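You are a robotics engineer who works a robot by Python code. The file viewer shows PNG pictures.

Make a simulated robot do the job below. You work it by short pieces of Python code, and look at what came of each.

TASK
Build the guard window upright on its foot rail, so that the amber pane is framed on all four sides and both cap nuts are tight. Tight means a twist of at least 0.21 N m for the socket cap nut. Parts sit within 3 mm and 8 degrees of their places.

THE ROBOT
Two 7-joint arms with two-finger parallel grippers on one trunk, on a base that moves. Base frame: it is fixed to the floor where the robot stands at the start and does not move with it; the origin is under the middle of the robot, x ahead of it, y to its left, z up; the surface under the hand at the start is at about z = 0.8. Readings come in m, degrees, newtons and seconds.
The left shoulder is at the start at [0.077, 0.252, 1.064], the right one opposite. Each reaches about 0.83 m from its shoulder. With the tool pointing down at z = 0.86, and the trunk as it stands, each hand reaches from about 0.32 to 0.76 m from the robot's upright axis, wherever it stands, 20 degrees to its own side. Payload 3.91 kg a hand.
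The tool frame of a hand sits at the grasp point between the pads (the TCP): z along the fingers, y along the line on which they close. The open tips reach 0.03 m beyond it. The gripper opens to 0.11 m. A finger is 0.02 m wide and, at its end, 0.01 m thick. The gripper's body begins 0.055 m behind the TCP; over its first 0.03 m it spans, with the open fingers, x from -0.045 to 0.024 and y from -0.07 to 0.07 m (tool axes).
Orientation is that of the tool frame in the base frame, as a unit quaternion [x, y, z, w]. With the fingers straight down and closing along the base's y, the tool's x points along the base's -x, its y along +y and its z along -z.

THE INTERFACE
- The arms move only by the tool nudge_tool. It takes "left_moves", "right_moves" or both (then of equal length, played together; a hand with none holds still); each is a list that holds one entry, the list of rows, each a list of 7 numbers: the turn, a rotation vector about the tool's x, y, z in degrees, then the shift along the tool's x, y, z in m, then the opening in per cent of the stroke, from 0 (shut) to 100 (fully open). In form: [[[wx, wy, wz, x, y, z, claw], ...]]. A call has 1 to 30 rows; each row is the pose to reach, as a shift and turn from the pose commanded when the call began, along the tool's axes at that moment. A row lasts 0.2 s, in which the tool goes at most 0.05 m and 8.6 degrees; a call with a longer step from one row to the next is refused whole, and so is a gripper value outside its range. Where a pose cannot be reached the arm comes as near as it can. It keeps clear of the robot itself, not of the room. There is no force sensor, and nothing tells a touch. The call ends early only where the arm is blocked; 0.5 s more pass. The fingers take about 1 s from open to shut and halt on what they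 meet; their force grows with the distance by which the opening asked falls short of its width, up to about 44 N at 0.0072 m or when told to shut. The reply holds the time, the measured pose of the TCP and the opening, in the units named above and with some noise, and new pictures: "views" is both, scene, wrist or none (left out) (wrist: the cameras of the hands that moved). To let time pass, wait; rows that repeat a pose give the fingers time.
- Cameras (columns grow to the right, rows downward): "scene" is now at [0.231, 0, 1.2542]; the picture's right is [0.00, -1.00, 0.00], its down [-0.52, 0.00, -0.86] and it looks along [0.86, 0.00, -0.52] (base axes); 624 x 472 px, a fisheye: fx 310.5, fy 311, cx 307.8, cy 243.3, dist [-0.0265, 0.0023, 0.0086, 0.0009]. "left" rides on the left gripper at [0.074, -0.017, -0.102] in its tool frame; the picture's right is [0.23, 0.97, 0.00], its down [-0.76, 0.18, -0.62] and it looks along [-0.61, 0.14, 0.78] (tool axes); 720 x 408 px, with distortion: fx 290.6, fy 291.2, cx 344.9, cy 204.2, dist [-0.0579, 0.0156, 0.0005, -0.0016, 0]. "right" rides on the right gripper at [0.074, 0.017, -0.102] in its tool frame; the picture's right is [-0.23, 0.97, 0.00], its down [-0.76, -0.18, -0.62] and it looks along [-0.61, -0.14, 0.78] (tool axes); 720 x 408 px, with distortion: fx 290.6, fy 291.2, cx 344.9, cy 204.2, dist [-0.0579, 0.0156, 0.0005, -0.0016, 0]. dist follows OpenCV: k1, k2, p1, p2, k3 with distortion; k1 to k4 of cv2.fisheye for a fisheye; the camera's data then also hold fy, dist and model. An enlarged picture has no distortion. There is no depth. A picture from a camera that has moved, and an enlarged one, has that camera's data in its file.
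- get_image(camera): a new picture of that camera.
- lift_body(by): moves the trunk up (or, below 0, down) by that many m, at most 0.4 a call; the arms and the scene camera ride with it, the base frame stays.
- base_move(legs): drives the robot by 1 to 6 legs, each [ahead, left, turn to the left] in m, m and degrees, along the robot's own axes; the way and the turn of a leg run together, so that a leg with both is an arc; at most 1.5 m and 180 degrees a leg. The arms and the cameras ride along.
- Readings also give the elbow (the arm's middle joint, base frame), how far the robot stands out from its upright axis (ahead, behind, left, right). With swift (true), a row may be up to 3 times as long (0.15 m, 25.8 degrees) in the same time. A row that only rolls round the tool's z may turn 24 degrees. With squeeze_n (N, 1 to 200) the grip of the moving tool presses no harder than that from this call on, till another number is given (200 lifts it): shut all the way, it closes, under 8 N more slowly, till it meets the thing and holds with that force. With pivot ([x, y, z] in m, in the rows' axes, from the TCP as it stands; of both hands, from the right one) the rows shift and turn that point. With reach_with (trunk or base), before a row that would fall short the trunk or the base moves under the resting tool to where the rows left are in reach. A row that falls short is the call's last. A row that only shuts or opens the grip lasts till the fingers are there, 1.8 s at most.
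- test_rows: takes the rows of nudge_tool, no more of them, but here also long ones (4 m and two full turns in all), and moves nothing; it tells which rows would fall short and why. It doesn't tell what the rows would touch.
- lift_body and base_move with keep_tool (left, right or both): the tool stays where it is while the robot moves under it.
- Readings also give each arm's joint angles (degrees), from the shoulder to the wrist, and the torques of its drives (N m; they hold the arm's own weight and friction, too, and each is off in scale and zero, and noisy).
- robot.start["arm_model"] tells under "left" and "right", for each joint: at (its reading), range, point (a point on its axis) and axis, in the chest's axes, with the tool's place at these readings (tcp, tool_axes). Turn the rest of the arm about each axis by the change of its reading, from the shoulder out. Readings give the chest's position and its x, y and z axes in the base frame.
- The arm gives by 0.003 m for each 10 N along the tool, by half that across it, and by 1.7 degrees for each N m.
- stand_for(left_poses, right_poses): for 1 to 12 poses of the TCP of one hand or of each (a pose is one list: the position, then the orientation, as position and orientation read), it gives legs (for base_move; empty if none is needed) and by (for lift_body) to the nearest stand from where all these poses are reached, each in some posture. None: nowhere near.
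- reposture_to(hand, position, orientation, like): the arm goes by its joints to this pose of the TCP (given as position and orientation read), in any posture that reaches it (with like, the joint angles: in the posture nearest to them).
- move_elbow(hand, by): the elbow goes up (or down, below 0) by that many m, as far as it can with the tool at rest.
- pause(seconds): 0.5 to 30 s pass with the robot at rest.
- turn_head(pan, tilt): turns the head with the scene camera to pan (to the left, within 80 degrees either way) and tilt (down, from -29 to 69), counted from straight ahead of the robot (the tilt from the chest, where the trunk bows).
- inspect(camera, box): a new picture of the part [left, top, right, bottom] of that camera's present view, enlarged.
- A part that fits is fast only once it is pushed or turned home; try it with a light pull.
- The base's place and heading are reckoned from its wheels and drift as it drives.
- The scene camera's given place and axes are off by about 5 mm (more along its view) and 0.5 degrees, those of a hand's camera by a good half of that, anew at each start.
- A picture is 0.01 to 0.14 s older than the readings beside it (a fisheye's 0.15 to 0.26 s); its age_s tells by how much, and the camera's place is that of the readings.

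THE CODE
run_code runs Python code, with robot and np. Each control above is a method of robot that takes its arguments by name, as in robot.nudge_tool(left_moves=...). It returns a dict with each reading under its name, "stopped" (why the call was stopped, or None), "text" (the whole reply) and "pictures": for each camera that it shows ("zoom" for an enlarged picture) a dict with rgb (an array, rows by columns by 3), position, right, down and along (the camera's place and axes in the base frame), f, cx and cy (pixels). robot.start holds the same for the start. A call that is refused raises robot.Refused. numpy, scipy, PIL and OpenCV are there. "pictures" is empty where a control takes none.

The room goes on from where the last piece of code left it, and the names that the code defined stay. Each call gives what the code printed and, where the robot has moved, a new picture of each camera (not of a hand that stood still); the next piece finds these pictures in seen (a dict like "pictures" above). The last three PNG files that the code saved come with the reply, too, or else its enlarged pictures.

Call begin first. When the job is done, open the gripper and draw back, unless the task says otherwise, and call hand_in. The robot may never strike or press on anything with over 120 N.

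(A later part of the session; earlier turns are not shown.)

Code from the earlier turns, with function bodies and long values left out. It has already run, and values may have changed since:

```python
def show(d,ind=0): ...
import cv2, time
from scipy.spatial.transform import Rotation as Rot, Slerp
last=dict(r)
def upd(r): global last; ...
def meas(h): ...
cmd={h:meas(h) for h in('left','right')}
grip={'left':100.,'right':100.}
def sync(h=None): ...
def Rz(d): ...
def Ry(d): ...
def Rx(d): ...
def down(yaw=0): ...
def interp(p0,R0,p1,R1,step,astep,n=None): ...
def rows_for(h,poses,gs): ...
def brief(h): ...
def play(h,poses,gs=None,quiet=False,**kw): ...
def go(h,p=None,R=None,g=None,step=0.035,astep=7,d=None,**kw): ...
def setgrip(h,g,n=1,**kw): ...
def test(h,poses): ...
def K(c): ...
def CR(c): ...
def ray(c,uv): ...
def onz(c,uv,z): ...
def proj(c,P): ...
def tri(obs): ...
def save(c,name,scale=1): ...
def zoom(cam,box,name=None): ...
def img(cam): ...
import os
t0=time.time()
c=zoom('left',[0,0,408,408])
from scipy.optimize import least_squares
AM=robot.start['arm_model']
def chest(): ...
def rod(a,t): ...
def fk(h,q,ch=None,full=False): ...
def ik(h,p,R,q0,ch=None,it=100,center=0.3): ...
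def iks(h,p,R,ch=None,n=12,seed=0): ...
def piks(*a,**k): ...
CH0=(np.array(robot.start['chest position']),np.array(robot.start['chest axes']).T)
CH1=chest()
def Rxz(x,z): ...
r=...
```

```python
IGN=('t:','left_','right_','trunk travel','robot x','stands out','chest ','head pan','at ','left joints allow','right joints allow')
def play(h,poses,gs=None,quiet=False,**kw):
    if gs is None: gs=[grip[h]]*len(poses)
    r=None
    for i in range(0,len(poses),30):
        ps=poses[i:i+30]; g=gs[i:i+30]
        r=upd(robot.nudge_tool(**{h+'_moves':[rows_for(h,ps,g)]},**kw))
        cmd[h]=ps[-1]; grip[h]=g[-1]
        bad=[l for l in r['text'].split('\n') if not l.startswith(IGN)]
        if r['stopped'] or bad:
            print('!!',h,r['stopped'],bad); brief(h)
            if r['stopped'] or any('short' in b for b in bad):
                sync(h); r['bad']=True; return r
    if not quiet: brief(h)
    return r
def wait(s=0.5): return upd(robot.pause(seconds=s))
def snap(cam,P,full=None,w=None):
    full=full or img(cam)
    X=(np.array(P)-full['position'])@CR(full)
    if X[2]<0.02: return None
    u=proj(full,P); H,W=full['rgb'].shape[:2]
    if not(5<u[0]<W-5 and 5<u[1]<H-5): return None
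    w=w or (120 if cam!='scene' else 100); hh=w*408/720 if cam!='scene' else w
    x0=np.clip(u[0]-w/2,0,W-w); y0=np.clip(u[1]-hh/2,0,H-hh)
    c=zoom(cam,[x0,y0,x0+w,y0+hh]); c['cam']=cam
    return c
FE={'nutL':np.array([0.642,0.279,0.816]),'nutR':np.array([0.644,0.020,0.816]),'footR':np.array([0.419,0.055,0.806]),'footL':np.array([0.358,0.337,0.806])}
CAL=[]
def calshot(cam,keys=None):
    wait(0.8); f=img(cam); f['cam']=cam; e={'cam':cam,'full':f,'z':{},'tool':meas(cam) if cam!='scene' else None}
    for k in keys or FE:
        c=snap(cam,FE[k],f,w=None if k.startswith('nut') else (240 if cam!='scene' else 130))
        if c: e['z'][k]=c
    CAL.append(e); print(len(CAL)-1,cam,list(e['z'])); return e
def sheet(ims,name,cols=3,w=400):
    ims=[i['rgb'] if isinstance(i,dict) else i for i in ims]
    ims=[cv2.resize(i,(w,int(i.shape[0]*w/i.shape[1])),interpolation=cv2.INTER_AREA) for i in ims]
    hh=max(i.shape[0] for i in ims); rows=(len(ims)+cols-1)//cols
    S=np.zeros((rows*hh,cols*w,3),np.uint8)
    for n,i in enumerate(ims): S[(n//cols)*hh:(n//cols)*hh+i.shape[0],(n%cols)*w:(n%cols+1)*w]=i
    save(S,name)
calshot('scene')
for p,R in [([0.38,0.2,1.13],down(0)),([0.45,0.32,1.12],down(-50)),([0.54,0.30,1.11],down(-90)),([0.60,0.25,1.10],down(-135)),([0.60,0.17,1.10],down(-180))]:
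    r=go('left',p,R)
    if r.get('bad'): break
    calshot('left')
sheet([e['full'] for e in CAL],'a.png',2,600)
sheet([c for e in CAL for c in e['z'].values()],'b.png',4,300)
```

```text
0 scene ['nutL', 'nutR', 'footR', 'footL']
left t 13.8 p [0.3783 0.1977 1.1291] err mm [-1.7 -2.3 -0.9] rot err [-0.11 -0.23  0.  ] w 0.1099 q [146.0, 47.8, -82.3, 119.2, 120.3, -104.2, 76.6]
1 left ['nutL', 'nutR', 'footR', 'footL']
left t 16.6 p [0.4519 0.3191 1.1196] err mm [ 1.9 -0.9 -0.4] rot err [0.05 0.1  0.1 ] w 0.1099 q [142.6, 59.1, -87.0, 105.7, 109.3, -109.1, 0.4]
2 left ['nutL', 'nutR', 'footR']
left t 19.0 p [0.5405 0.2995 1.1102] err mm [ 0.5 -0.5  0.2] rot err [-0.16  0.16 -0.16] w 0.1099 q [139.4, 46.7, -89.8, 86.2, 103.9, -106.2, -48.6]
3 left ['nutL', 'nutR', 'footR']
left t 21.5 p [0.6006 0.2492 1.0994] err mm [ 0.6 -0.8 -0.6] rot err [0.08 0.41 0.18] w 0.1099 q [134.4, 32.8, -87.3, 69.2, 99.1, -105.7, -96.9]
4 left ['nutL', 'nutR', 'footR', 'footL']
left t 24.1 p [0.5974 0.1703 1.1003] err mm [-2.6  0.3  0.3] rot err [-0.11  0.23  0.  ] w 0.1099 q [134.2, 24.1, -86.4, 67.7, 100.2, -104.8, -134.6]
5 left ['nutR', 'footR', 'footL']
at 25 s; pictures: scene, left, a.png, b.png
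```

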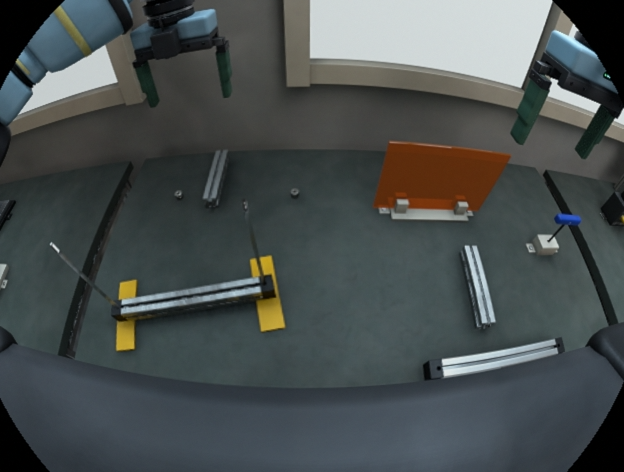

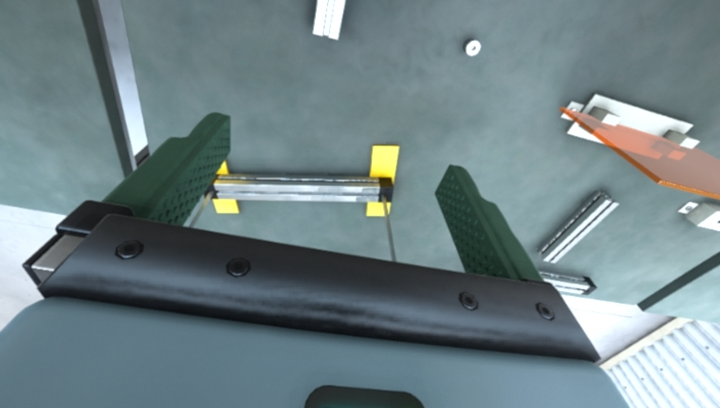

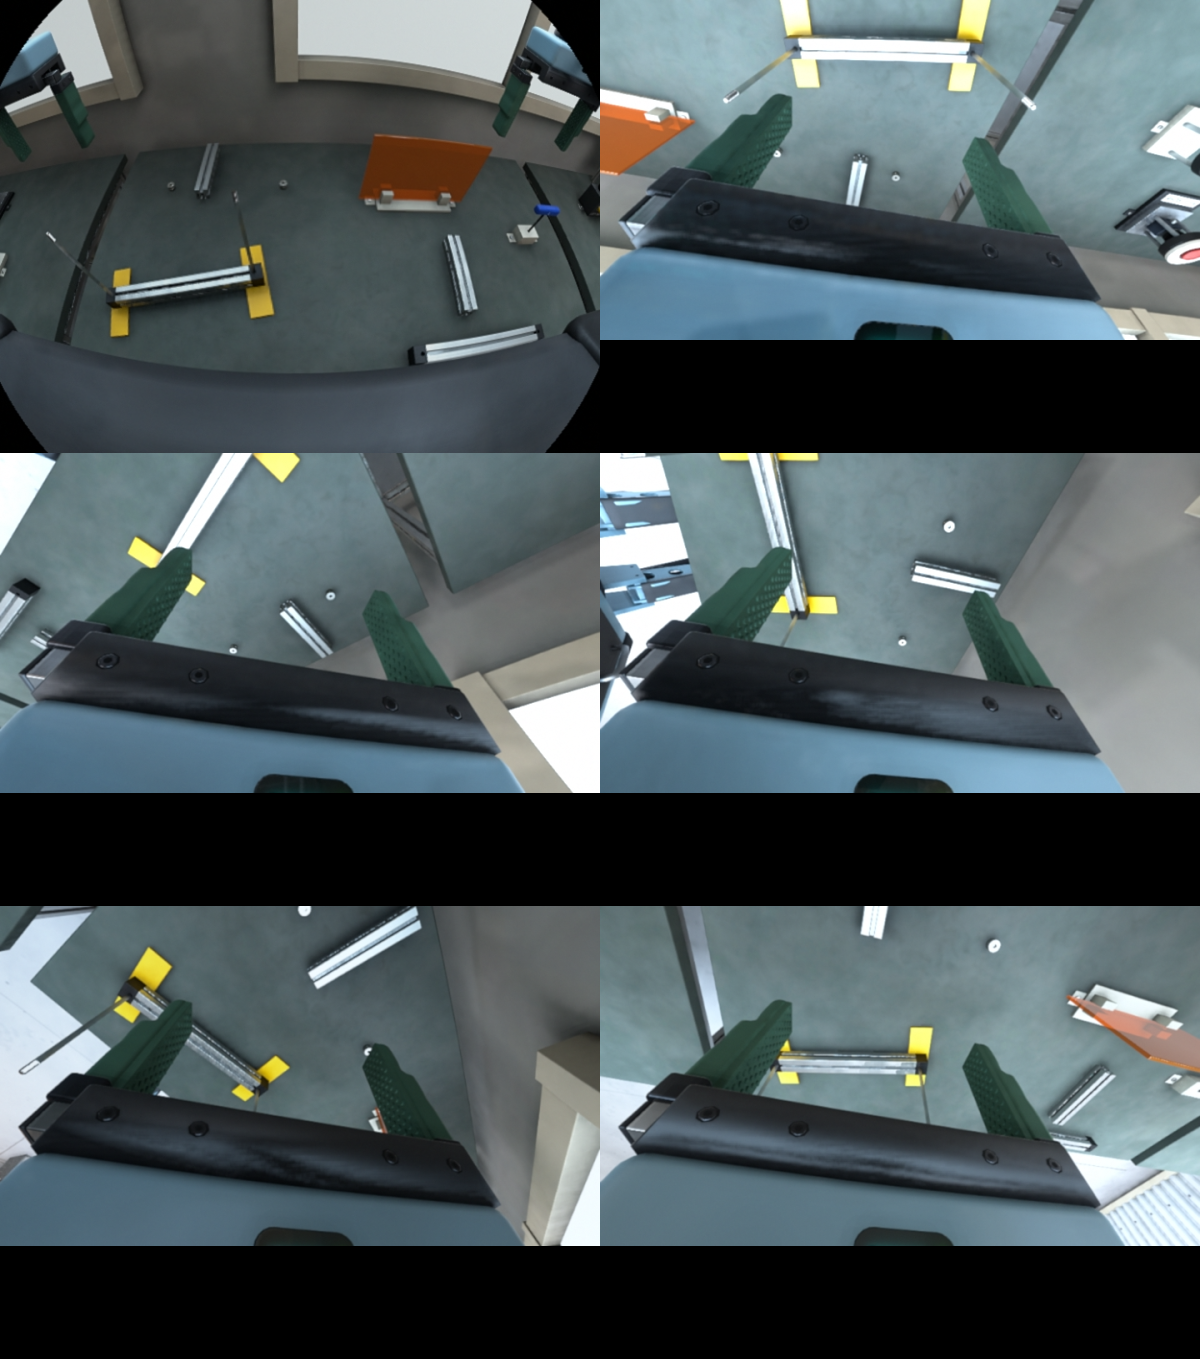

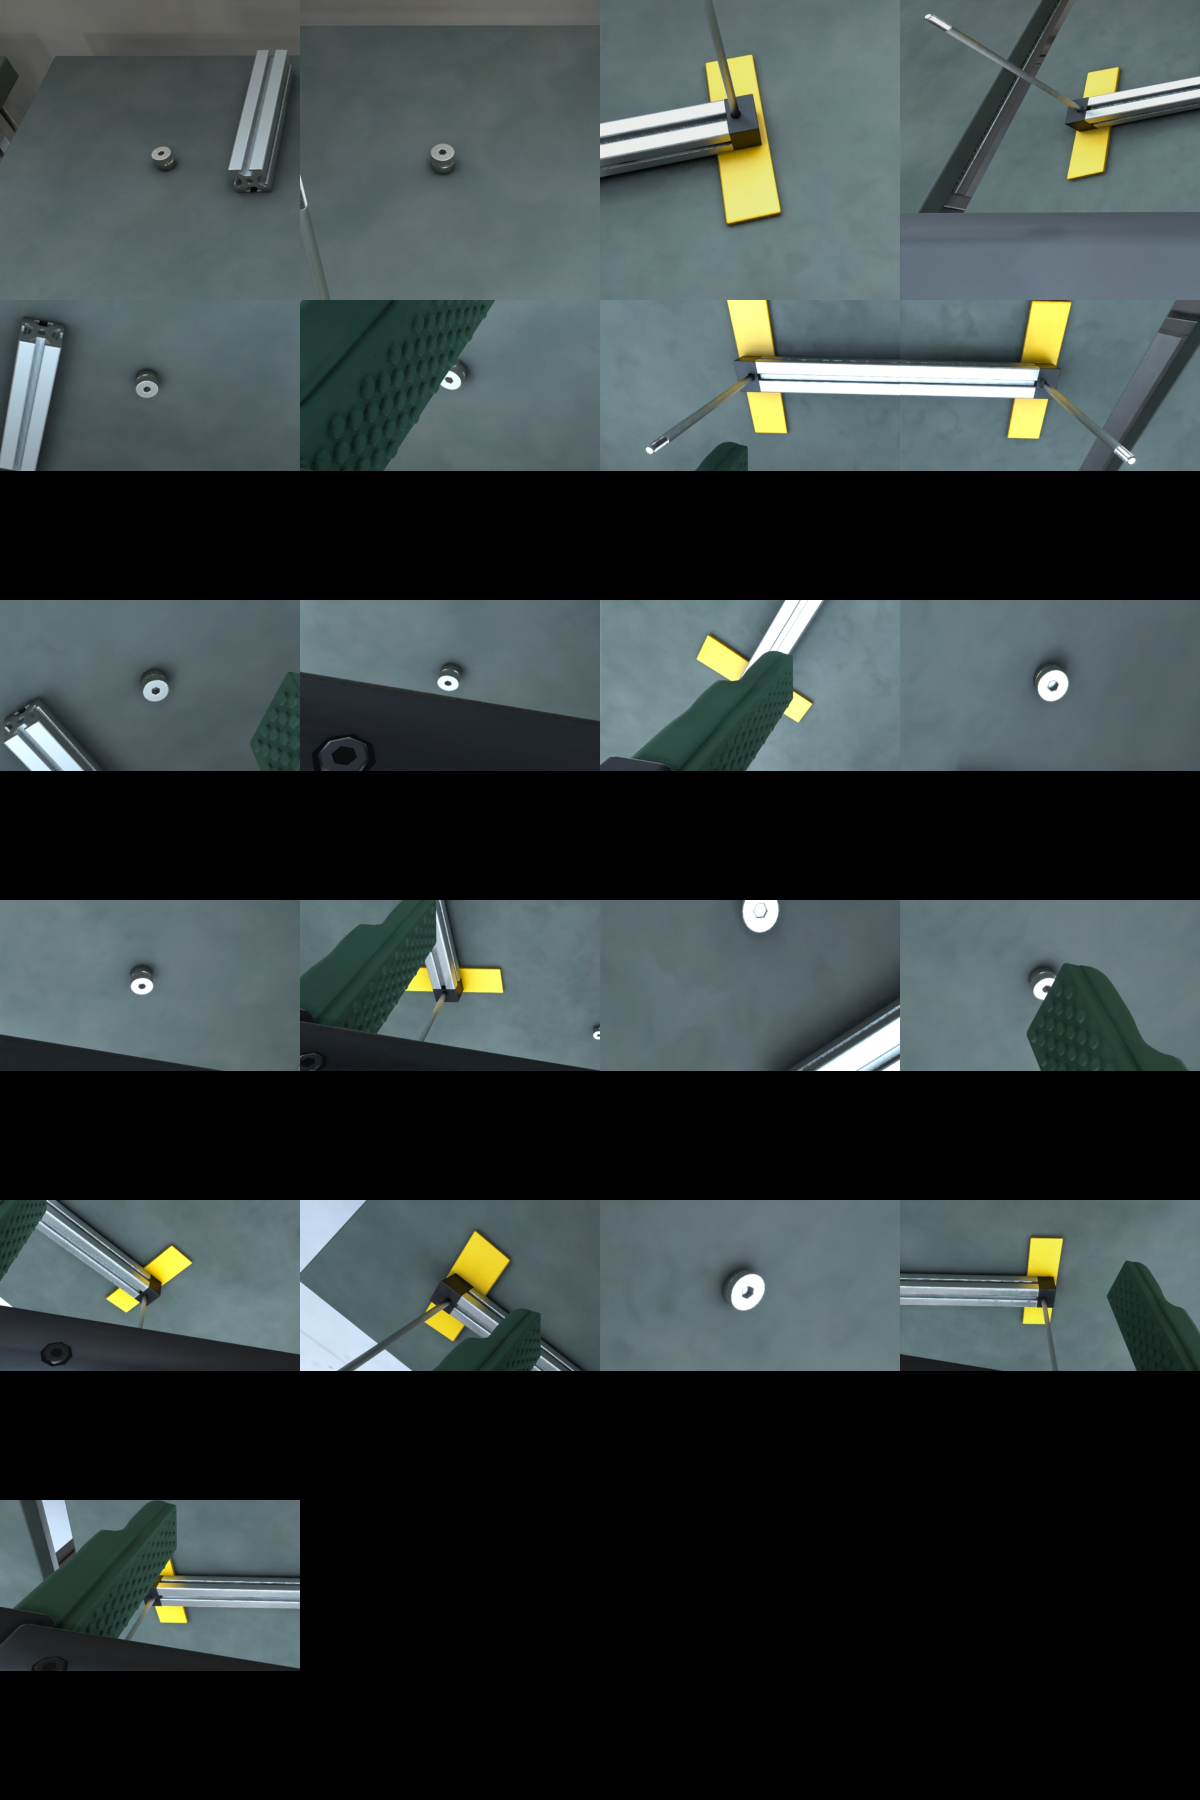

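```python
OBS={'rodR':(np.array([0.418,0.064,0.8]),np.array([0.418,0.064,1.04])),'rodL':(np.array([0.36,0.326,0.8]),np.array([0.36,0.326,1.04]))}
def segd(a,b,c,d):
    s=np.linspace(0,1,25)[:,None]; A=a+(b-a)*s; v=d-c; t=np.clip((A-c)@v/(v@v),0,1)[:,None]
    return np.linalg.norm(A-(c+t*v),axis=1).min()
def clear(h,q=None,ch=None):
    q=last[h+'_joint angles'] if q is None else q
    P,R,pts,_=fk(h,q,ch,True); sh,el,wr=pts[1],pts[3],pts[5]
    caps=[('upper',sh,el,.06),('fore',el,wr,.06),('hand',wr,P-R[:,2]*0.09,.055)]
    return min((round(segd(a,b,*o)-r,3),n,k) for n,a,b,r in caps for k,o in OBS.items())
def predict(h,poses):
    q=np.array(last[h+'_joint angles'],float); out=[]
    for p,R in poses:
        q,e,m=ik(h,p,R,q,it=20,center=0.02); out.append((clear(h,q),round(e,3),round(m)))
    return min(out),np.round(q),max(o[1] for o in out),min(o[2] for o in out)
def pv(h,p,R=None):
    R=cmd[h][1] if R is None else R
    ps=interp(*cmd[h],np.array(p,float),R,0.04,8); print(predict(h,ps)); print(test(h,[ps[-1]]))
for p,R in [([0.55,0.30,1.10],down(-90)),([0.56,0.22,1.10],Rx(-30)@down(-90)),([0.50,0.2,1.12],down(-20)@Ry(25)),([0.50,0.15,1.12],down(0)@Ry(-25)),([0.50,0.12,1.12],down(50)@Rx(20)),([0.52,0.1,1.12],down(85))]:
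    print(predict('left',interp(*cmd['left'],np.array(p),R,0.04,8)))
    r=go('left',p,R)
    if r.get('bad'): break
    calshot('left'); print(clear('left'))
```

```text
(((np.float64(0.101), 'upper', 'rodL'), np.float64(0.0), 11), array([ 140.,   46.,  -93.,   85.,  104., -104.,  -50.]), np.float64(0.0), 11)
left t 28.0 p [0.5493 0.3003 1.0988] err mm [-0.7  0.3 -1.2] rot err [0.08 0.24 0.16] w 0.1099 q [139.2, 45.6, -91.5, 84.4, 103.5, -104.7, -49.6]
6 left ['nutL', 'nutR', 'footR']
(np.float64(0.141), 'upper', 'rodL')
(((np.float64(0.123), 'upper', 'rodL'), np.float64(0.0), 27), array([130.,  47., -81.,  84., 119., -88., -48.]), np.float64(0.0), 14)
left t 30.6 p [0.5606 0.2181 1.1033] err mm [ 0.6 -1.9  3.3] rot err [-0.18 -0.06 -0.23] w 0.1099 q [128.5, 46.3, -80.7, 83.1, 118.8, -87.9, -48.7]
7 left ['nutR', 'footR']
(np.float64(0.125), 'upper', 'rodL')
(((np.float64(0.128), 'upper', 'rodL'), np.float64(0.0), 26), array([ 147.,   26., -107.,   76.,  127., -115.,   29.]), np.float64(0.003), 0)
left t 34.4 p [0.5004 0.198  1.1196] err mm [ 0.4 -2.  -0.4] rot err [-0.08 -0.02 -0.03] w 0.1099 q [148.6, 25.8, -109.7, 75.6, 129.0, -114.2, 28.1]
8 left ['nutL', 'nutR', 'footR', 'footL']
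(np.float64(0.15), 'upper', 'rodL')
(((np.float64(0.133), 'hand', 'rodR'), np.float64(0.0), 15), array([ 155.,   38., -103.,  112.,   97.,  -81.,   73.]), np.float64(0.0), 7)
left t 37.1 p [0.5015 0.1501 1.1201] err mm [1.5 0.1 0.1] rot err [-0.3   0.18  0.29] w 0.1099 q [152.3, 38.3, -99.4, 112.3, 95.3, -83.6, 73.5]
9 left ['nutL', 'nutR']
(np.float64(0.135), 'hand', 'rodR')
(((np.float64(0.134), 'hand', 'rodR'), np.float64(0.0), 19), array([145.,  38., -92., 106., 105., -81., 120.]), np.float64(0.0), 19)
left t 39.9 p [0.5011 0.1209 1.1194] err mm [ 1.1  0.9 -0.6] rot err [-0.15  0.39  0.15] w 0.1099 q [149.1, 38.1, -97.1, 105.9, 107.4, -77.3, 118.4]
10 left ['nutL', 'nutR', 'footL']
(np.float64(0.134), 'hand', 'rodR')
(((np.float64(0.136), 'hand', 'rodR'), np.float64(0.0), 21), array([ 148.,   23., -100.,   84.,  117.,  -95.,  145.]), np.float64(0.0), 20)
left t 42.4 p [0.52   0.0982 1.1185] err mm [ 0.  -1.8 -1.5] rot err [ 0.01  0.16 -0.11] w 0.1099 q [149.8, 22.0, -103.2, 84.4, 119.0, -92.6, 144.5]
11 left ['nutL', 'footR', 'footL']
(np.float64(0.145), 'hand', 'rodR')
at 43 s; pictures: scene, left, 096_zoom.png, 097_zoom.png, 098_zoom.png
```

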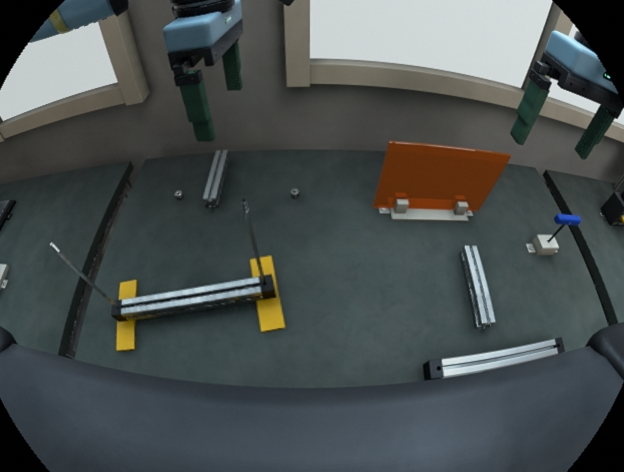

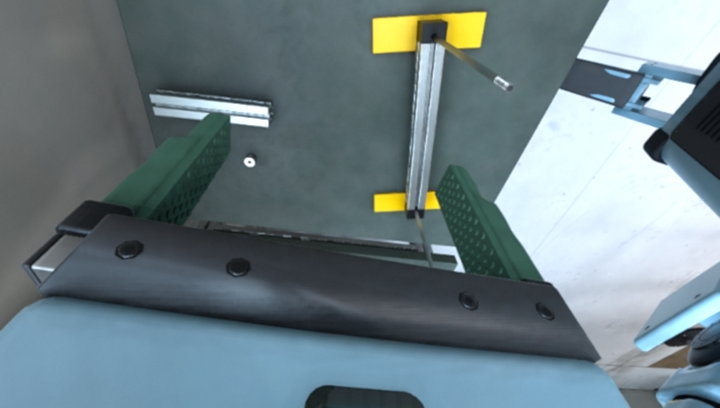

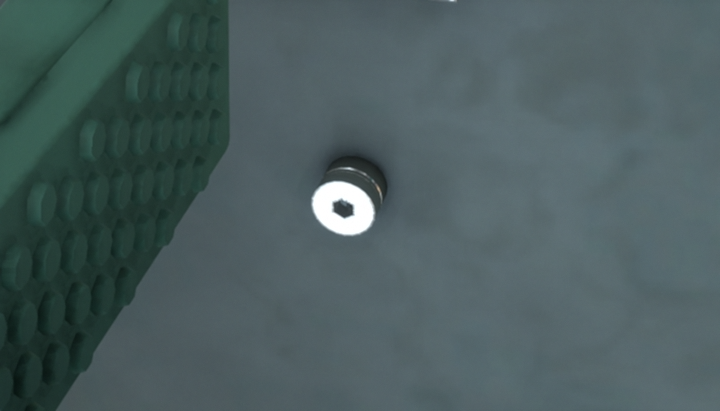

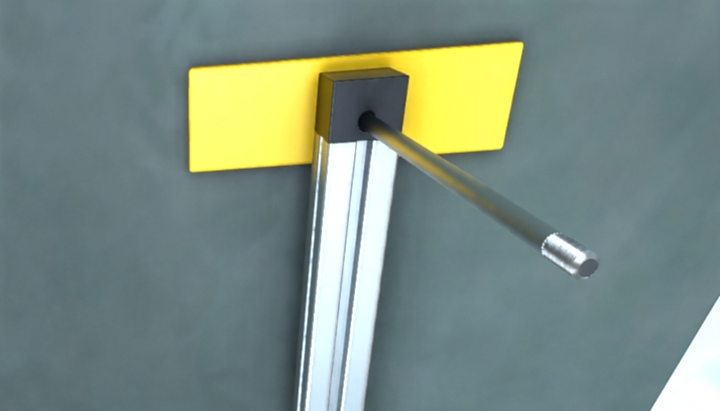

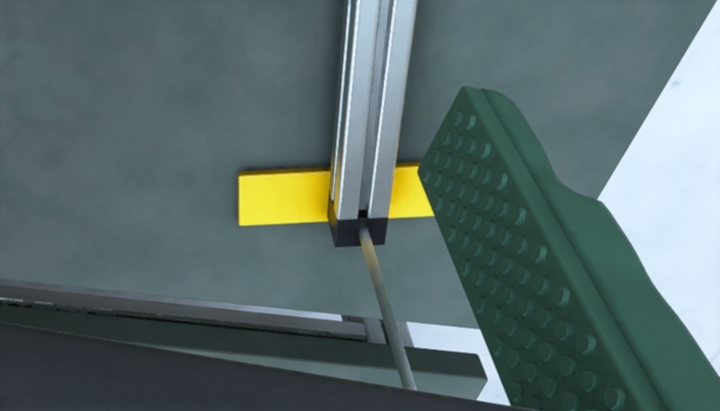

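```python
go('left',[0.48,0.2,1.15],down(0)); go('left',[0.45,0.38,1.15],down(0))
for p,R in [([0.42,-0.08,1.12],down(0)),([0.50,-0.10,1.10],down(45)),([0.55,-0.12,1.08],down(90)),([0.55,-0.05,1.10],down(90)@Ry(20)),([0.6,-0.06,1.10],down(135)),([0.60,0.0,1.10],down(175)),([0.55,-0.04,1.10],down(100)@Rx(-20)),([0.52,-0.02,1.10],down(20)@Ry(-20)),([0.50,0.03,1.11],down(-40)),([0.52,0.04,1.11],down(-80))]:
    pr=predict('right',interp(*cmd['right'],np.array(p),R,0.04,8))
    if pr[0][0][0]<0.05: print('skip',pr); continue
    r=go('right',p,R,quiet=True)
    if r.get('bad'): continue
    calshot('right'); print(clear('right'),last['right_joint angles'])
sheet([e['full'] for e in CAL if e['cam']=='right'],'a.png',3,300)
```

```text
left t 46.2 p [0.4813 0.1998 1.1474] err mm [ 1.3 -0.2 -2.6] rot err [-0.    0.11  0.  ] w 0.1099 q [147.3, 39.4, -91.1, 96.4, 114.6, -104.4, 59.9]
left t 47.9 p [0.4542 0.3773 1.1485] err mm [ 4.2 -2.7 -1.5] rot err [-0.23  0.11  0.  ] w 0.1099 q [149.5, 62.7, -91.6, 98.5, 109.2, -113.1, 39.7]
12 right ['nutL', 'nutR', 'footR']
(np.float64(0.17), 'hand', 'rodR') [144.4, 27.1, -86.4, 105.1, -63.5, 98.1, -99.1]
13 right ['nutL', 'nutR', 'footR', 'footL']
(np.float64(0.183), 'hand', 'rodR') [137.3, 25.4, -85.5, 91.2, -72.2, 101.9, -156.4]
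!! right None ['right hand out of reach, approached as far as the arm can: row 3 (row 3: joint 7 at its end (1 is at the shoulder); short by 0.006 m and 4.0 degrees)']
right t 54.1 p [ 0.5158 -0.1083  1.0949] err mm [-34.2  11.7  14.9] rot err [  0.33   0.   -30.51] w 0.1101 q [128.0, 24.2, -74.2, 88.7, -81.2, 109.6, -172.3]
!! right None ['right hand out of reach, approached as far as the arm can: row 1 (row 1: joint 6, 7 at its end (1 is at the shoulder); short by 0.01 m and 5.0 degrees)']
right t 54.9 p [ 0.5154 -0.1067  1.0938] err mm [-34.6 -56.7  -6.2] rot err [ 19.23  -5.15 -29.18] w 0.1101 q [123.3, 22.1, -67.2, 88.4, -86.0, 114.9, -172.5]
!! right None ['right hand out of reach, approached as far as the arm can: row 1 (row 1: joint 6, 7 at its end (1 is at the shoulder); short by 0.008 m and 7.0 degrees)']
right t 55.2 p [ 0.5152 -0.1067  1.094 ] err mm [-84.8 -46.7  -6. ] rot err [ -0.32  -0.13 -74.49] w 0.1101 q [123.3, 22.1, -67.2, 88.4, -86.0, 115.0, -172.5]
!! right None ['right hand out of reach, approached as far as the arm can: row 1 (row 1: joint 6, 7 at its end (1 is at the shoulder); short by 0.008 m and 7.0 degrees)']
right t 55.5 p [ 0.5153 -0.1066  1.094 ] err mm [ -84.7 -106.6   -6. ] rot err [  -0.28   -0.26 -114.49] w 0.1101 q [123.3, 22.1, -67.2, 88.4, -86.0, 115.0, -172.5]
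!! right None ['right hand out of reach, approached as far as the arm can: row 1 (row 1: joint 6, 7 at its end (1 is at the shoulder); short by 0.011 m and 6.0 degrees)']
right t 55.9 p [ 0.5156 -0.1041  1.0935] err mm [-34.4 -64.1  -6.5] rot err [ -3.78 -20.13 -39.02] w 0.1101 q [123.3, 22.0, -67.2, 88.6, -85.9, 114.9, -172.2]
14 right ['nutL', 'nutR']
(np.float64(0.135), 'hand', 'rodR') [131.8, 18.7, -78.4, 95.9, -92.2, 93.9, -122.5]
15 right ['nutR']
(np.float64(0.129), 'hand', 'rodR') [136.9, 3.9, -83.3, 73.4, -74.1, 102.8, -67.7]
16 right ['nutR', 'footR']
(np.float64(0.136), 'hand', 'rodR') [138.3, 0.9, -86.3, 66.6, -72.9, 101.4, -32.0]
at 64 s; pictures: scene, right, left, a.png
```

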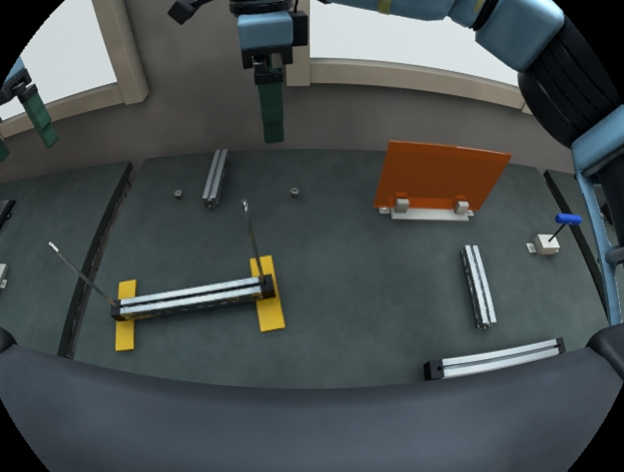

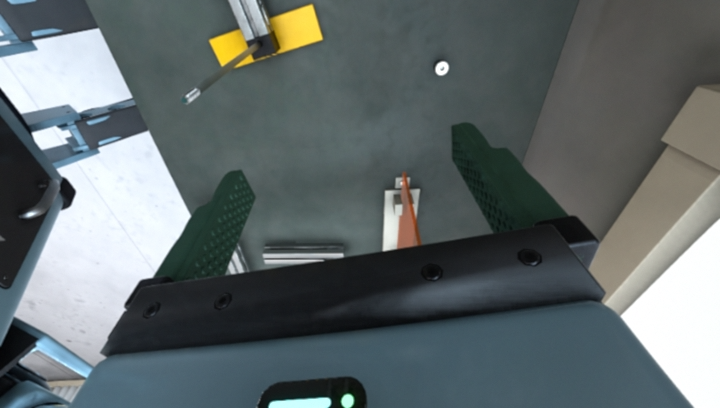

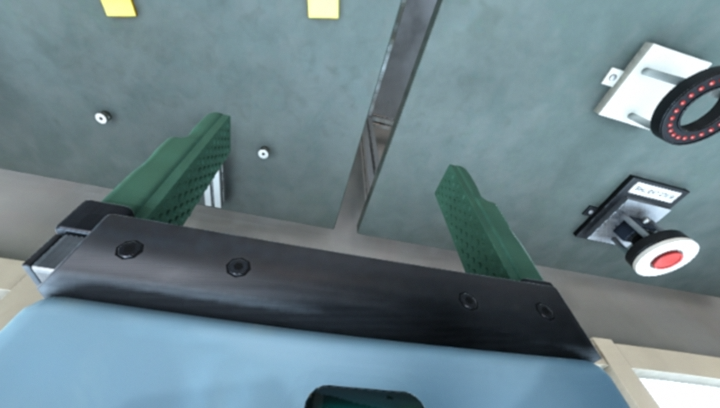

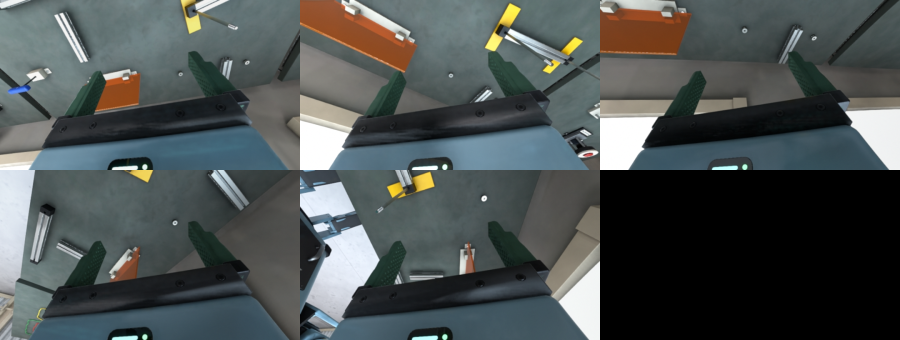

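```python
for p,R in [([0.55,0.06,1.11],down(-125)),([0.58,0.0,1.10],down(-180)),([0.56,-0.08,1.10],down(-225)),([0.52,-0.08,1.10],down(-265)),([0.54,-0.05,1.10],down(-200)@Ry(20)),([0.54,-0.05,1.10],down(-100)@Rx(20)),([0.52,-0.04,1.02],down(0)@Ry(10)),([0.54,-0.03,0.95],down(10)@Ry(10))]:
    pr=predict('right',interp(*cmd['right'],np.array(p),R,0.04,8))
    if pr[0][0][0]<0.05: print('skip',pr); continue
    r=go('right',p,R,quiet=True)
    if r.get('bad'): continue
    calshot('right'); print(clear('right'),last['right_joint angles'])
go('right',[0.50,-0.05,1.10],down(0)); go('right',[0.42,-0.30,1.12],down(0))
calshot('scene')
sheet([e['full'] for e in CAL[17:] if e['cam']=='right'],'a.png',3,300)
```

```text
17 right ['nutR', 'footR', 'footL']
(np.float64(0.152), 'hand', 'rodR') [140.7, -6.9, -92.1, 50.9, -69.9, 100.3, 4.0]
18 right ['nutL', 'footR', 'footL']
(np.float64(0.175), 'hand', 'rodR') [140.8, 0.7, -96.9, 53.9, -67.9, 98.0, 53.3]
19 right ['nutL', 'nutR', 'footR', 'footL']
(np.float64(0.197), 'hand', 'rodR') [145.5, 16.2, -102.0, 73.5, -64.1, 93.8, 100.1]
20 right ['nutL', 'nutR', 'footR', 'footL']
(np.float64(0.177), 'hand', 'rodR') [150.5, 19.4, -105.8, 84.6, -59.7, 89.3, 145.7]
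21 right ['nutL', 'nutR', 'footR', 'footL']
(np.float64(0.147), 'hand', 'rodR') [149.9, 14.7, -103.4, 89.5, -79.2, 86.9, 91.3]
22 right []
(np.float64(0.185), 'hand', 'rodR') [136.5, 8.4, -92.5, 56.9, -56.9, 109.7, -26.0]
23 right ['nutL', 'nutR']
(np.float64(0.115), 'hand', 'rodR') [126.9, 13.7, -88.0, 77.7, -73.4, 100.3, -114.4]
24 right ['nutL', 'nutR']
(np.float64(0.11), 'hand', 'rodR') [123.2, 10.0, -93.6, 71.7, -76.7, 95.3, -128.2]
right t 89.5 p [ 0.5007 -0.0499  1.1001] err mm [0.7 0.1 0.1] rot err [0.   0.34 0.23] w 0.1101 q [137.1, 17.4, -85.3, 86.0, -72.5, 101.2, -109.2]
right t 91.6 p [ 0.4175 -0.3006  1.1234] err mm [-2.5 -0.6  3.4] rot err [0.23 0.23 0.34] w 0.1101 q [143.5, 60.3, -84.8, 112.9, -66.8, 109.4, -123.1]
25 scene ['nutL', 'nutR', 'footR', 'footL']
at 92 s; pictures: scene, right, a.png
```

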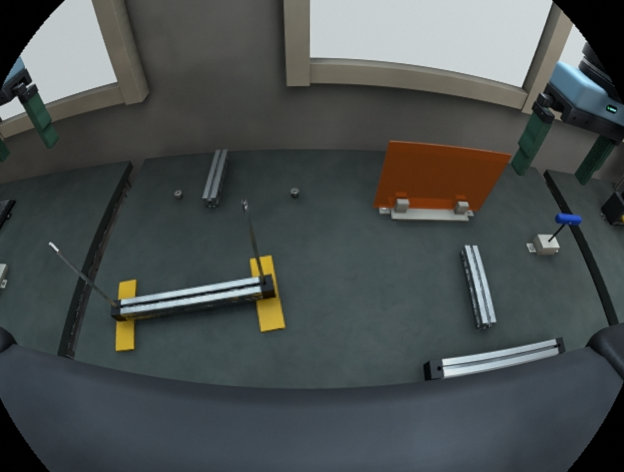

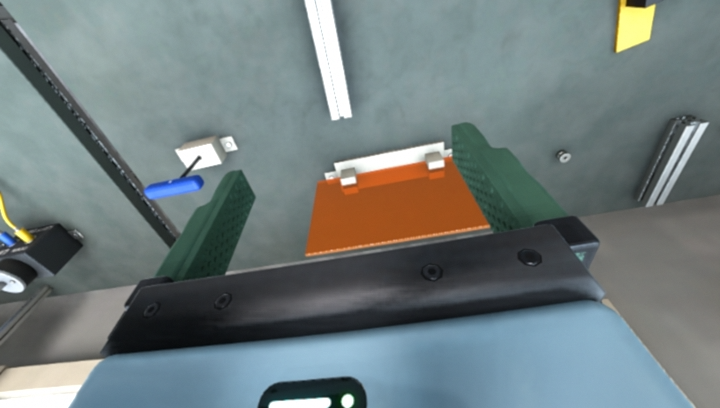

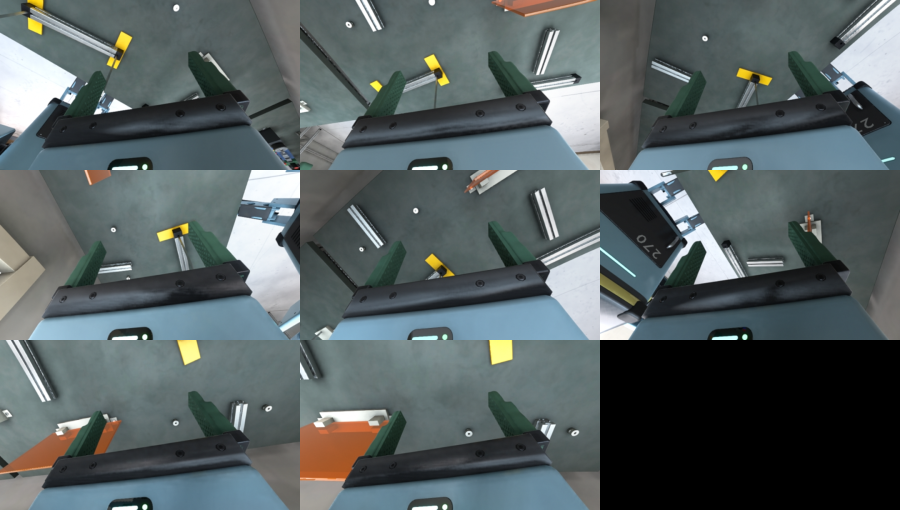

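```python
from scipy.ndimage import map_coordinates, gaussian_filter
CORR={k:np.zeros(6) for k in('left','right','scene')}
def fix(c,cam=None,d=None):
    cam=cam or c['cam']; d=CORR[cam] if d is None else d
    R=CR(c); U,_,Vt=np.linalg.svd(R); R=U@Vt
    R2=R@Rot.from_rotvec(d[3:]).as_matrix(); o=dict(c); o['position']=np.array(c['position'])+R@d[:3]
    o['right'],o['down'],o['along']=R2.T; o['cam']=cam; o['raw']=c
    return o
def pj(c,P):
    if c.get('dist') is not None: return proj(c,P)
    X=(np.array(P)-c['position'])@CR(c); return X[...,:2]/X[...,2:]*c['f']+[c['cx'],c['cy']]
def rect(c,O,ex,ey,half,res):
    hx,hy=(half,half) if np.isscalar(half) else half
    a=np.arange(-hx,hx+res/2,res); b=np.arange(-hy,hy+res/2,res); A,B=np.meshgrid(a,b)
    P=np.array(O)+A[...,None]*np.array(ex,float)+B[...,None]*np.array(ey,float)
    u=pj(c,P.reshape(-1,3)).reshape(A.shape+(2,)).astype(np.float32)
    return cv2.remap(c['rgb'],u[...,0],u[...,1],cv2.INTER_CUBIC,borderMode=cv2.BORDER_CONSTANT),P
def find_disc(c,P0,r=0.008,search=0.012):
    res=1e-4; im,P=rect(c,P0,[0,-1,0],[-1,0,0],search+r+0.002,res); g=im.astype(np.float32).mean(2)
    n=int((r+0.001)/res); yy,xx=np.mgrid[-n:n+1,-n:n+1]; rr=np.hypot(xx,yy)*res
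    k1=((rr<r-0.0003)&(rr>0.004)).astype(np.float32); k2=((rr>r+0.0001)&(rr<r+0.001)).astype(np.float32)
    s=cv2.filter2D(g,-1,k1/k1.sum()-k2/k2.sum()); s[:n]=s[-n:]=0; s[:,:n]=s[:,-n:]=0
    j,i=np.unravel_index(s.argmax(),s.shape); cen=np.array([i,j],float); gs=gaussian_filter(g,1.0); rad=r/res
    th=np.linspace(0,2*np.pi,72,endpoint=False); D=np.c_[np.cos(th),np.sin(th)]
    for it in range(3):
        t=rad+np.arange(-8,8.1,0.25); X=cen+D[:,None]*t[None,:,None]; v=map_coordinates(gs,[X[...,1],X[...,0]],order=1)
        dv=-np.gradient(v,axis=1); E=cen+D*t[dv.argmax(1)][:,None]
        sol=least_squares(lambda x:np.linalg.norm(E-x[:2],axis=1)-x[2],np.r_[cen,rad],loss='soft_l1',f_scale=0.7); cen,rad=sol.x[:2],sol.x[2]
    Pc=np.array([map_coordinates(P[...,k],[[cen[1]],[cen[0]]],order=1)[0] for k in range(3)])
    vis=im.copy(); cv2.circle(vis,(int(cen[0]*16),int(cen[1]*16)),int(rad*16),(255,0,0),1,cv2.LINE_AA,4)
    return Pc,rad*res,np.mean(np.abs(sol.fun)<1.5),vis
NO=[];vs=[]
for n,e in enumerate(CAL):
    for k in('nutL','nutR'):
        if k in e['z']:
            c=e['z'][k]; Pc,rad,q,vis=find_disc(c,FE[k]); print(n,e['cam'],k,Pc,round(rad*1e3,2),round(q,2))
            if q>0.8 and 0.0074<rad<0.0086: NO.append((n,k,c,pj(c,Pc))); vs.append(vis)
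sheet(vs,'a.png',9,110)
```

```text
0 scene nutL [0.6545 0.2886 0.816 ] 8.47 0.78
0 scene nutR [0.6501 0.027  0.816 ] 8.41 0.9
1 left nutL [0.645  0.2772 0.816 ] 8.41 0.94
1 left nutR [0.6381 0.0164 0.816 ] 8.3 0.67
2 left nutL [0.646  0.2811 0.816 ] 8.35 0.97
2 left nutR [0.6396 0.0191 0.816 ] 8.43 0.83
3 left nutL [0.6442 0.2806 0.816 ] 8.26 0.92
3 left nutR [0.6381 0.0196 0.816 ] 8.4 0.89
4 left nutL [0.6479 0.2808 0.816 ] 7.36 0.15
4 left nutR [0.6423 0.0207 0.816 ] 8.21 0.61
5 left nutR [0.6426 0.02   0.816 ] 8.32 0.81
6 left nutL [0.646  0.2815 0.816 ] 8.25 0.93
6 left nutR [0.6397 0.0202 0.816 ] 8.41 0.93
7 left nutR [0.6405 0.0216 0.816 ] 8.36 0.99
8 left nutL [0.6444 0.2782 0.816 ] 8.25 0.88
8 left nutR [0.6572 0.0086 0.816 ] 7.82 0.25
9 left nutL [0.6466 0.2802 0.816 ] 8.34 0.82
9 left nutR [0.6396 0.0189 0.816 ] 8.29 0.93
10 left nutL [0.6477 0.2786 0.816 ] 8.29 0.83
10 left nutR [0.6409 0.0171 0.816 ] 8.28 0.94
11 left nutL [0.6491 0.2794 0.816 ] 8.34 0.81
12 right nutL [0.6515 0.2812 0.816 ] 8.34 0.79
12 right nutR [0.6466 0.0201 0.816 ] 8.32 0.94
13 right nutL [0.6281 0.2706 0.816 ] 7.41 0.19
13 right nutR [0.6449 0.021  0.816 ] 8.24 0.92
14 right nutL [0.6509 0.2809 0.816 ] 8.31 0.71
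14 right nutR [0.6461 0.0201 0.816 ] 8.24 0.97
15 right nutR [0.6466 0.0157 0.816 ] 8.26 0.93
16 right nutR [0.6423 0.0144 0.816 ] 8.34 1.0
17 right nutR [0.6406 0.0153 0.816 ] 8.28 0.97
18 right nutL [0.644  0.2767 0.816 ] 8.11 0.83
19 right nutL [0.6341 0.2853 0.816 ] 8.24 0.24
19 right nutR [0.6388 0.0222 0.816 ] 8.21 0.82
20 right nutL [0.6462 0.2831 0.816 ] 8.07 0.51
20 right nutR [0.6409 0.0224 0.816 ] 8.2 0.82
21 right nutL [0.6426 0.2757 0.816 ] 8.13 0.79
21 right nutR [0.6377 0.0177 0.816 ] 8.15 0.88
23 right nutL [0.6505 0.278  0.816 ] 8.24 0.71
23 right nutR [0.6452 0.0182 0.816 ] 8.17 0.92
24 right nutL [0.6501 0.2749 0.816 ] 8.17 0.67
24 right nutR [0.6449 0.0164 0.816 ] 8.13 0.86
25 scene nutL [0.6546 0.2885 0.816 ] 8.47 0.86
25 scene nutR [0.6501 0.0268 0.816 ] 8.44 0.97
at 92 s; pictures: a.png
```

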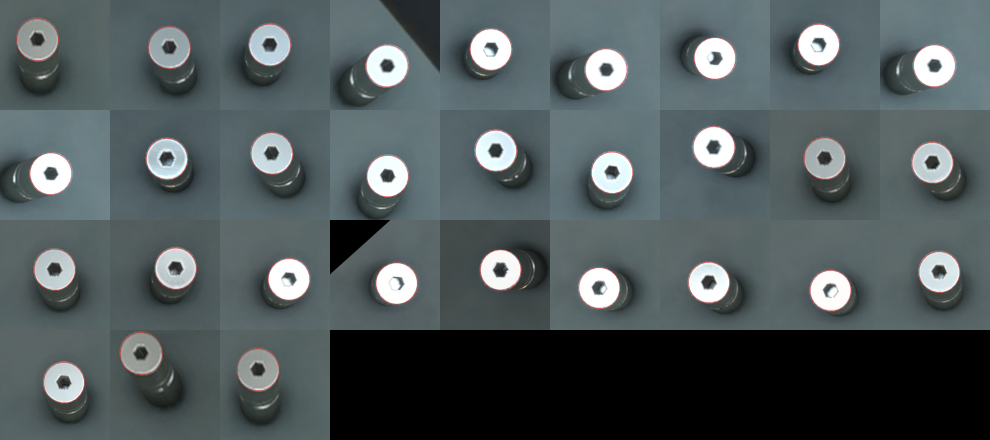

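```python
NO=[]
for n,e in enumerate(CAL):
    for k in('nutL','nutR'):
        if k in e['z']:
            c=e['z'][k]; Pc,rad,q,vis=find_disc(c,FE[k],r=0.0083)
            if q>0.69 and 0.0079<rad<0.0086: NO.append((n,k,c,pj(c,Pc)))
CAMS=['left','right','scene']
def unp(x): return {k:x[6*i:6*i+6] for i,k in enumerate(CAMS)},{'nutL':np.r_[x[18:20],x[22]],'nutR':np.r_[x[20:22],x[22]]}
def res_nut(x):
    d,P=unp(x); r=[]
    for n,k,c,u in NO:
        r+=list((pj(fix(c,d=d[c['cam']]),P[k])-u)/c['f']/0.0007)
    for k in CAMS:
        s=1 if k=='scene' else .6
        r+=list(d[k][:3]/(0.005*s))+list(d[k][3:]/(np.radians(.5)*s))
    return np.array(r)
x0=np.r_[np.zeros(18),.646,.279,.641,.019,.818]
sol=least_squares(res_nut,x0,loss='soft_l1',x_scale=1e-3); d,P=unp(sol.x)
for k in CAMS: print(k,d[k][:3]*1e3,np.degrees(d[k][3:]))
print(P); print(np.round(sol.fun[:2*len(NO)]*.7,1))
print('sd',np.sqrt(np.diag(np.linalg.inv(sol.jac.T@sol.jac)))*1e3)
CORR.update(d); FE.update(P); xn=sol.x
ims=[]
for n in(0,11,19,16):
    c=fix(CAL[n]['z']['footR']); im,_=rect(c,[0.419,0.055,0.806],[0,-1,0],[-1,0,0],(0.045,0.085),0.0004); ims.append(im)
save(np.hstack(ims),'a.png')
```

```text
left [-0.8313  1.4315  0.5535] [ 0.1053  0.3298 -0.2568]
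right [ 1.1256 -2.8836 -3.0838] [ 0.0358 -0.2945 -0.1733]
scene [ 6.0027  3.9421 -4.9981] [-0.3348  0.2032  0.0694]
{'nutL': array([0.6475, 0.2807, 0.8137]), 'nutR': array([0.6428, 0.0185, 0.8137])}
[ 0.  -0.   0.3  0.   0.6  1.2 -3.2 -0.5 -1.5 -0.6  5.  -0.5  3.2 -0.6 -0.   0.  -0.1  0.4  0.2 -0.3  0.9  2.   0.4  3.2 -2.2 -1.4 -0.2 -0.2 -0.8
  0.4 -0.8  2.3  0.7 -2.7 -0.8  0.1 -3.1 -0.4  0.3 -0.8  0.3  0.1 -0.8 -2.5  2.8 -1.1 -0.7  1.2  1.5  3.9  1.5 -5.1 -0.6 -1.7 -1.6  0.6 -1.9  0.2
  3.4  0.6 -0.9  0.8  5.8 -0.1 -0.2  0.  -0.1  0. ]
sd [1.6088 1.1602 0.4773 2.0375 3.2338 1.6535 0.6783 0.6507 0.5984 1.801  1.3806 0.8966 5.0226 5.128  2.908  8.0172 7.7561 2.2246 0.2834 0.2676 0.2184
 0.2124 0.7118]
at 92 s; pictures: a.png
```

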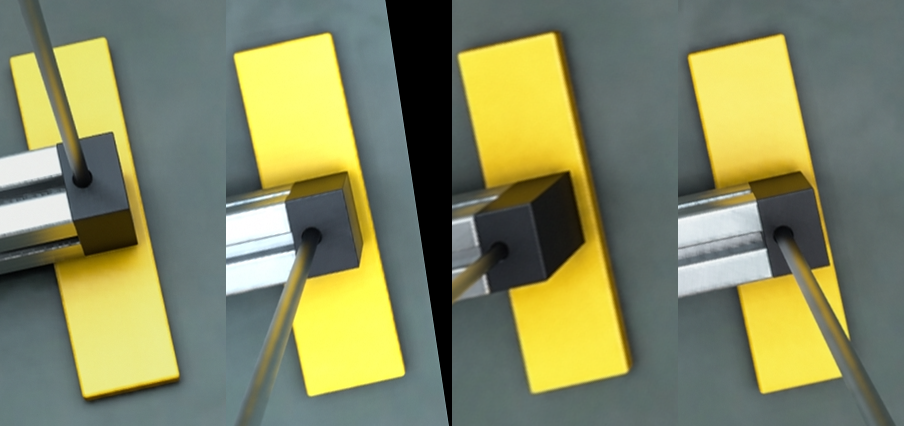

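```python
for n in(1,2,3,12,19):
    e=CAL[n]; f=e['full']
    for k,c in e['z'].items(): print(n,k,(c['position']-f['position'])*1e3,(np.array(c['along'])-f['along'])*1e3,(np.array(c['right'])-f['right'])*1e3,c['f'],c['cx'],c['cy'],c['age_s'])
    p,R=e['tool']; print('   mount',R.T@(f['position']-p)*1e3,R.T@f['along'])
for (n,k,c,u),r in zip(NO,sol.fun[:2*len(NO)].reshape(-1,2)): print(n,c['cam'],k,np.round((u-[c['cx'],c['cy']])/c['f'],2),np.round(r*.7,1))
```

```text
1 nutL [0. 0. 0.] [0. 0. 0.] [0. 0. 0.] 1737.3 292.5 158.9 0.116
1 nutR [0. 0. 0.] [0. 0. 0.] [0. 0. 0.] 1687.0 1138.6 308.1 0.116
1 footR [0. 0. 0.] [0. 0. 0.] [0. 0. 0.] 822.8 682.1 604.8 0.116
1 footL [0. 0. 0.] [0. 0. 0.] [0. 0. 0.] 816.2 50.1 603.3 0.116
   mount [  73.1908  -18.3092 -102.4212] [-0.6045  0.1433  0.7837]
2 nutL [0. 0. 0.] [0. 0. 0.] [0. 0. 0.] 1723.2 64.3 410.6 0.09
2 nutR [0. 0. 0.] [0. 0. 0.] [0. 0. 0.] 1724.5 742.8 3.4 0.09
2 footR [0. 0. 0.] [0. 0. 0.] [0. 0. 0.] 832.3 794.0 388.9 0.09
   mount [  74.5756  -17.3258 -103.0504] [-0.607   0.1427  0.7819]
3 nutL [0. 0. 0.] [0. 0. 0.] [0. 0. 0.] 1668.2 -65.4 878.9 0.096
3 nutR [0. 0. 0.] [0. 0. 0.] [0. 0. 0.] 1733.4 232.4 68.8 0.096
3 footR [0. 0. 0.] [0. 0. 0.] [0. 0. 0.] 847.8 663.8 257.8 0.096
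   mount [  73.1123  -19.4    -101.8072] [-0.6057  0.1417  0.783 ]
12 nutL [0. 0. 0.] [0. 0. 0.] [0. 0. 0.] 1569.9 -1043.7 541.6 0.109
12 nutR [0. 0. 0.] [0. 0. 0.] [0. 0. 0.] 1701.8 -164.8 368.1 0.109
12 footR [0. 0. 0.] [0. 0. 0.] [0. 0. 0.] 816.2 47.2 603.3 0.109
   mount [  73.6323   16.1569 -102.0677] [-0.6078 -0.1402  0.7815]
19 nutL [0. 0. 0.] [0. 0. 0.] [0. 0. 0.] 1677.3 1223.3 136.4 0.094
19 nutR [0. 0. 0.] [0. 0. 0.] [0. 0. 0.] 1668.2 928.6 885.1 0.094
19 footR [0. 0. 0.] [0. 0. 0.] [0. 0. 0.] 856.2 276.4 281.8 0.094
19 footL [0. 0. 0.] [0. 0. 0.] [0. 0. 0.] 852.8 431.6 -24.3 0.094
   mount [  74.2196   16.6646 -103.1509] [-0.6089 -0.1423  0.7804]
0 scene nutL [-0.45 -0.18] [ 0. -0.]
0 scene nutR [-0.04 -0.17] [0.3 0. ]
1 left nutL [0.03 0.03] [0.6 1.2]
2 left nutL [ 0.18 -0.11] [-3.2 -0.5]
2 left nutR [-0.22  0.11] [-1.5 -0.6]
3 left nutL [ 0.26 -0.4 ] [ 5.  -0.5]
3 left nutR [0.06 0.08] [ 3.2 -0.6]
5 left nutR [ 0.45 -0.55] [-0.  0.]
6 left nutL [ 0.24 -0.4 ] [-0.1  0.4]
6 left nutR [0.05 0.09] [ 0.2 -0.3]
7 left nutR [ 0.17 -0.43] [0.9 2. ]
8 left nutL [0.15 0.1 ] [0.4 3.2]
9 left nutL [ 0.31 -0.45] [-2.2 -1.4]
9 left nutR [-0.34 -0.64] [-0.2 -0.2]
10 left nutL [ 0.08 -0.  ] [-0.8  0.4]
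10 left nutR [-0.15 -0.56] [-0.8  2.3]
11 left nutL [-0.33 -0.15] [ 0.7 -2.7]
12 right nutL [ 0.89 -0.19] [-0.8  0.1]
12 right nutR [ 0.31 -0.09] [-3.1 -0.4]
13 right nutR [ 0.06 -0.08] [ 0.3 -0.8]
14 right nutR [ 0.01 -0.45] [0.3 0.1]
15 right nutR [ 0.26 -0.27] [-0.8 -2.5]
16 right nutR [ 0.34 -0.48] [ 2.8 -1.1]
17 right nutR [ 0.28 -0.65] [-0.7  1.2]
18 right nutL [-0.81 -0.52] [1.5 3.9]
19 right nutR [-0.32 -0.39] [ 1.5 -5.1]
20 right nutR [-0.25 -0.21] [-0.6 -1.7]
21 right nutL [-0.69 -0.05] [-1.6  0.6]
21 right nutR [-0.23 -0.37] [-1.9  0.2]
23 right nutL [ 1.09 -0.14] [3.4 0.6]
23 right nutR [ 0.27 -0.02] [-0.9  0.8]
24 right nutR [0.21 0.07] [ 5.8 -0.1]
25 scene nutL [-0.45 -0.18] [-0.2  0. ]
25 scene nutR [-0.04 -0.17] [-0.1  0. ]
at 92 s; pictures: none, as the robot has not moved
```

```python
go('right',[0.50,-0.08,1.10],down(10))
for i in range(8):
    wait(0.5); p,R=meas('right'); f=img('right'); c=snap('right',FE['nutR'],f)
    Pc,rad,q,vis=find_disc(fix(c),FE['nutR'],r=0.0083)
    print(last['t'],(p-cmd['right'][0])*1e3,'cam',(f['position']-cmd['right'][0])*1e3,f['along'],'nut',(Pc-FE['nutR'])*1e3,last['chest position'],last['robot x, y, heading'])
save(vis,'a.png')
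```

```text
right t 94.2 p [ 0.5023 -0.0779  1.1022] err mm [2.3 2.1 2.2] rot err [-0.5   0.42  0.1 ] w 0.1101 q [139.2, 21.8, -87.8, 88.4, -70.6, 100.6, -121.2]
94.7 [2.1 2.  2.4] cam [-71.8   4.1 105. ] [ 0.618  -0.0389 -0.7852] nut [ 0.6811 -1.0783  0.    ] [0.0503, 0.001, 1.1245] [-0.0003, -0.0027, 0.0]
95.2 [2.1 1.9 2.4] cam [-71.8   4.1 105. ] [ 0.618  -0.039  -0.7852] nut [ 0.739  -0.8559 -0.    ] [0.0503, 0.001, 1.1245] [-0.0003, -0.0027, 0.0]
95.7 [2.1 1.9 2.4] cam [-71.8   4.  105. ] [ 0.618  -0.0391 -0.7852] nut [ 0.7091 -0.859   0.    ] [0.0503, 0.001, 1.1245] [-0.0003, -0.0027, 0.0]
96.2 [2.1 1.9 2.4] cam [-71.8   4.1 105. ] [ 0.6179 -0.0391 -0.7853] nut [ 0.6814 -0.7555 -0.    ] [0.0503, 0.001, 1.1245] [-0.0003, -0.0027, 0.0]
96.7 [2.1 1.9 2.4] cam [-71.8   4.1 105. ] [ 0.6179 -0.0391 -0.7853] nut [ 0.6873 -0.799   0.    ] [0.0503, 0.001, 1.1245] [-0.0003, -0.0027, 0.0]
97.2 [2.1 1.9 2.4] cam [-71.8   4.1 105. ] [ 0.6179 -0.0391 -0.7853] nut [ 0.6893 -0.8042  0.    ] [0.0503, 0.001, 1.1245] [-0.0003, -0.0027, 0.0]
97.7 [2.1 1.9 2.4] cam [-71.8   4.1 105. ] [ 0.6179 -0.0391 -0.7853] nut [ 0.6852 -0.8005  0.    ] [0.0503, 0.001, 1.1245] [-0.0003, -0.0027, 0.0]
98.2 [2.1 1.9 2.4] cam [-71.8   4.1 105. ] [ 0.6179 -0.0391 -0.7853] nut [ 0.6862 -0.8018  0.    ] [0.0503, 0.001, 1.1245] [-0.0003, -0.0027, 0.0]
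at 98 s; pictures: scene, right, a.png
```

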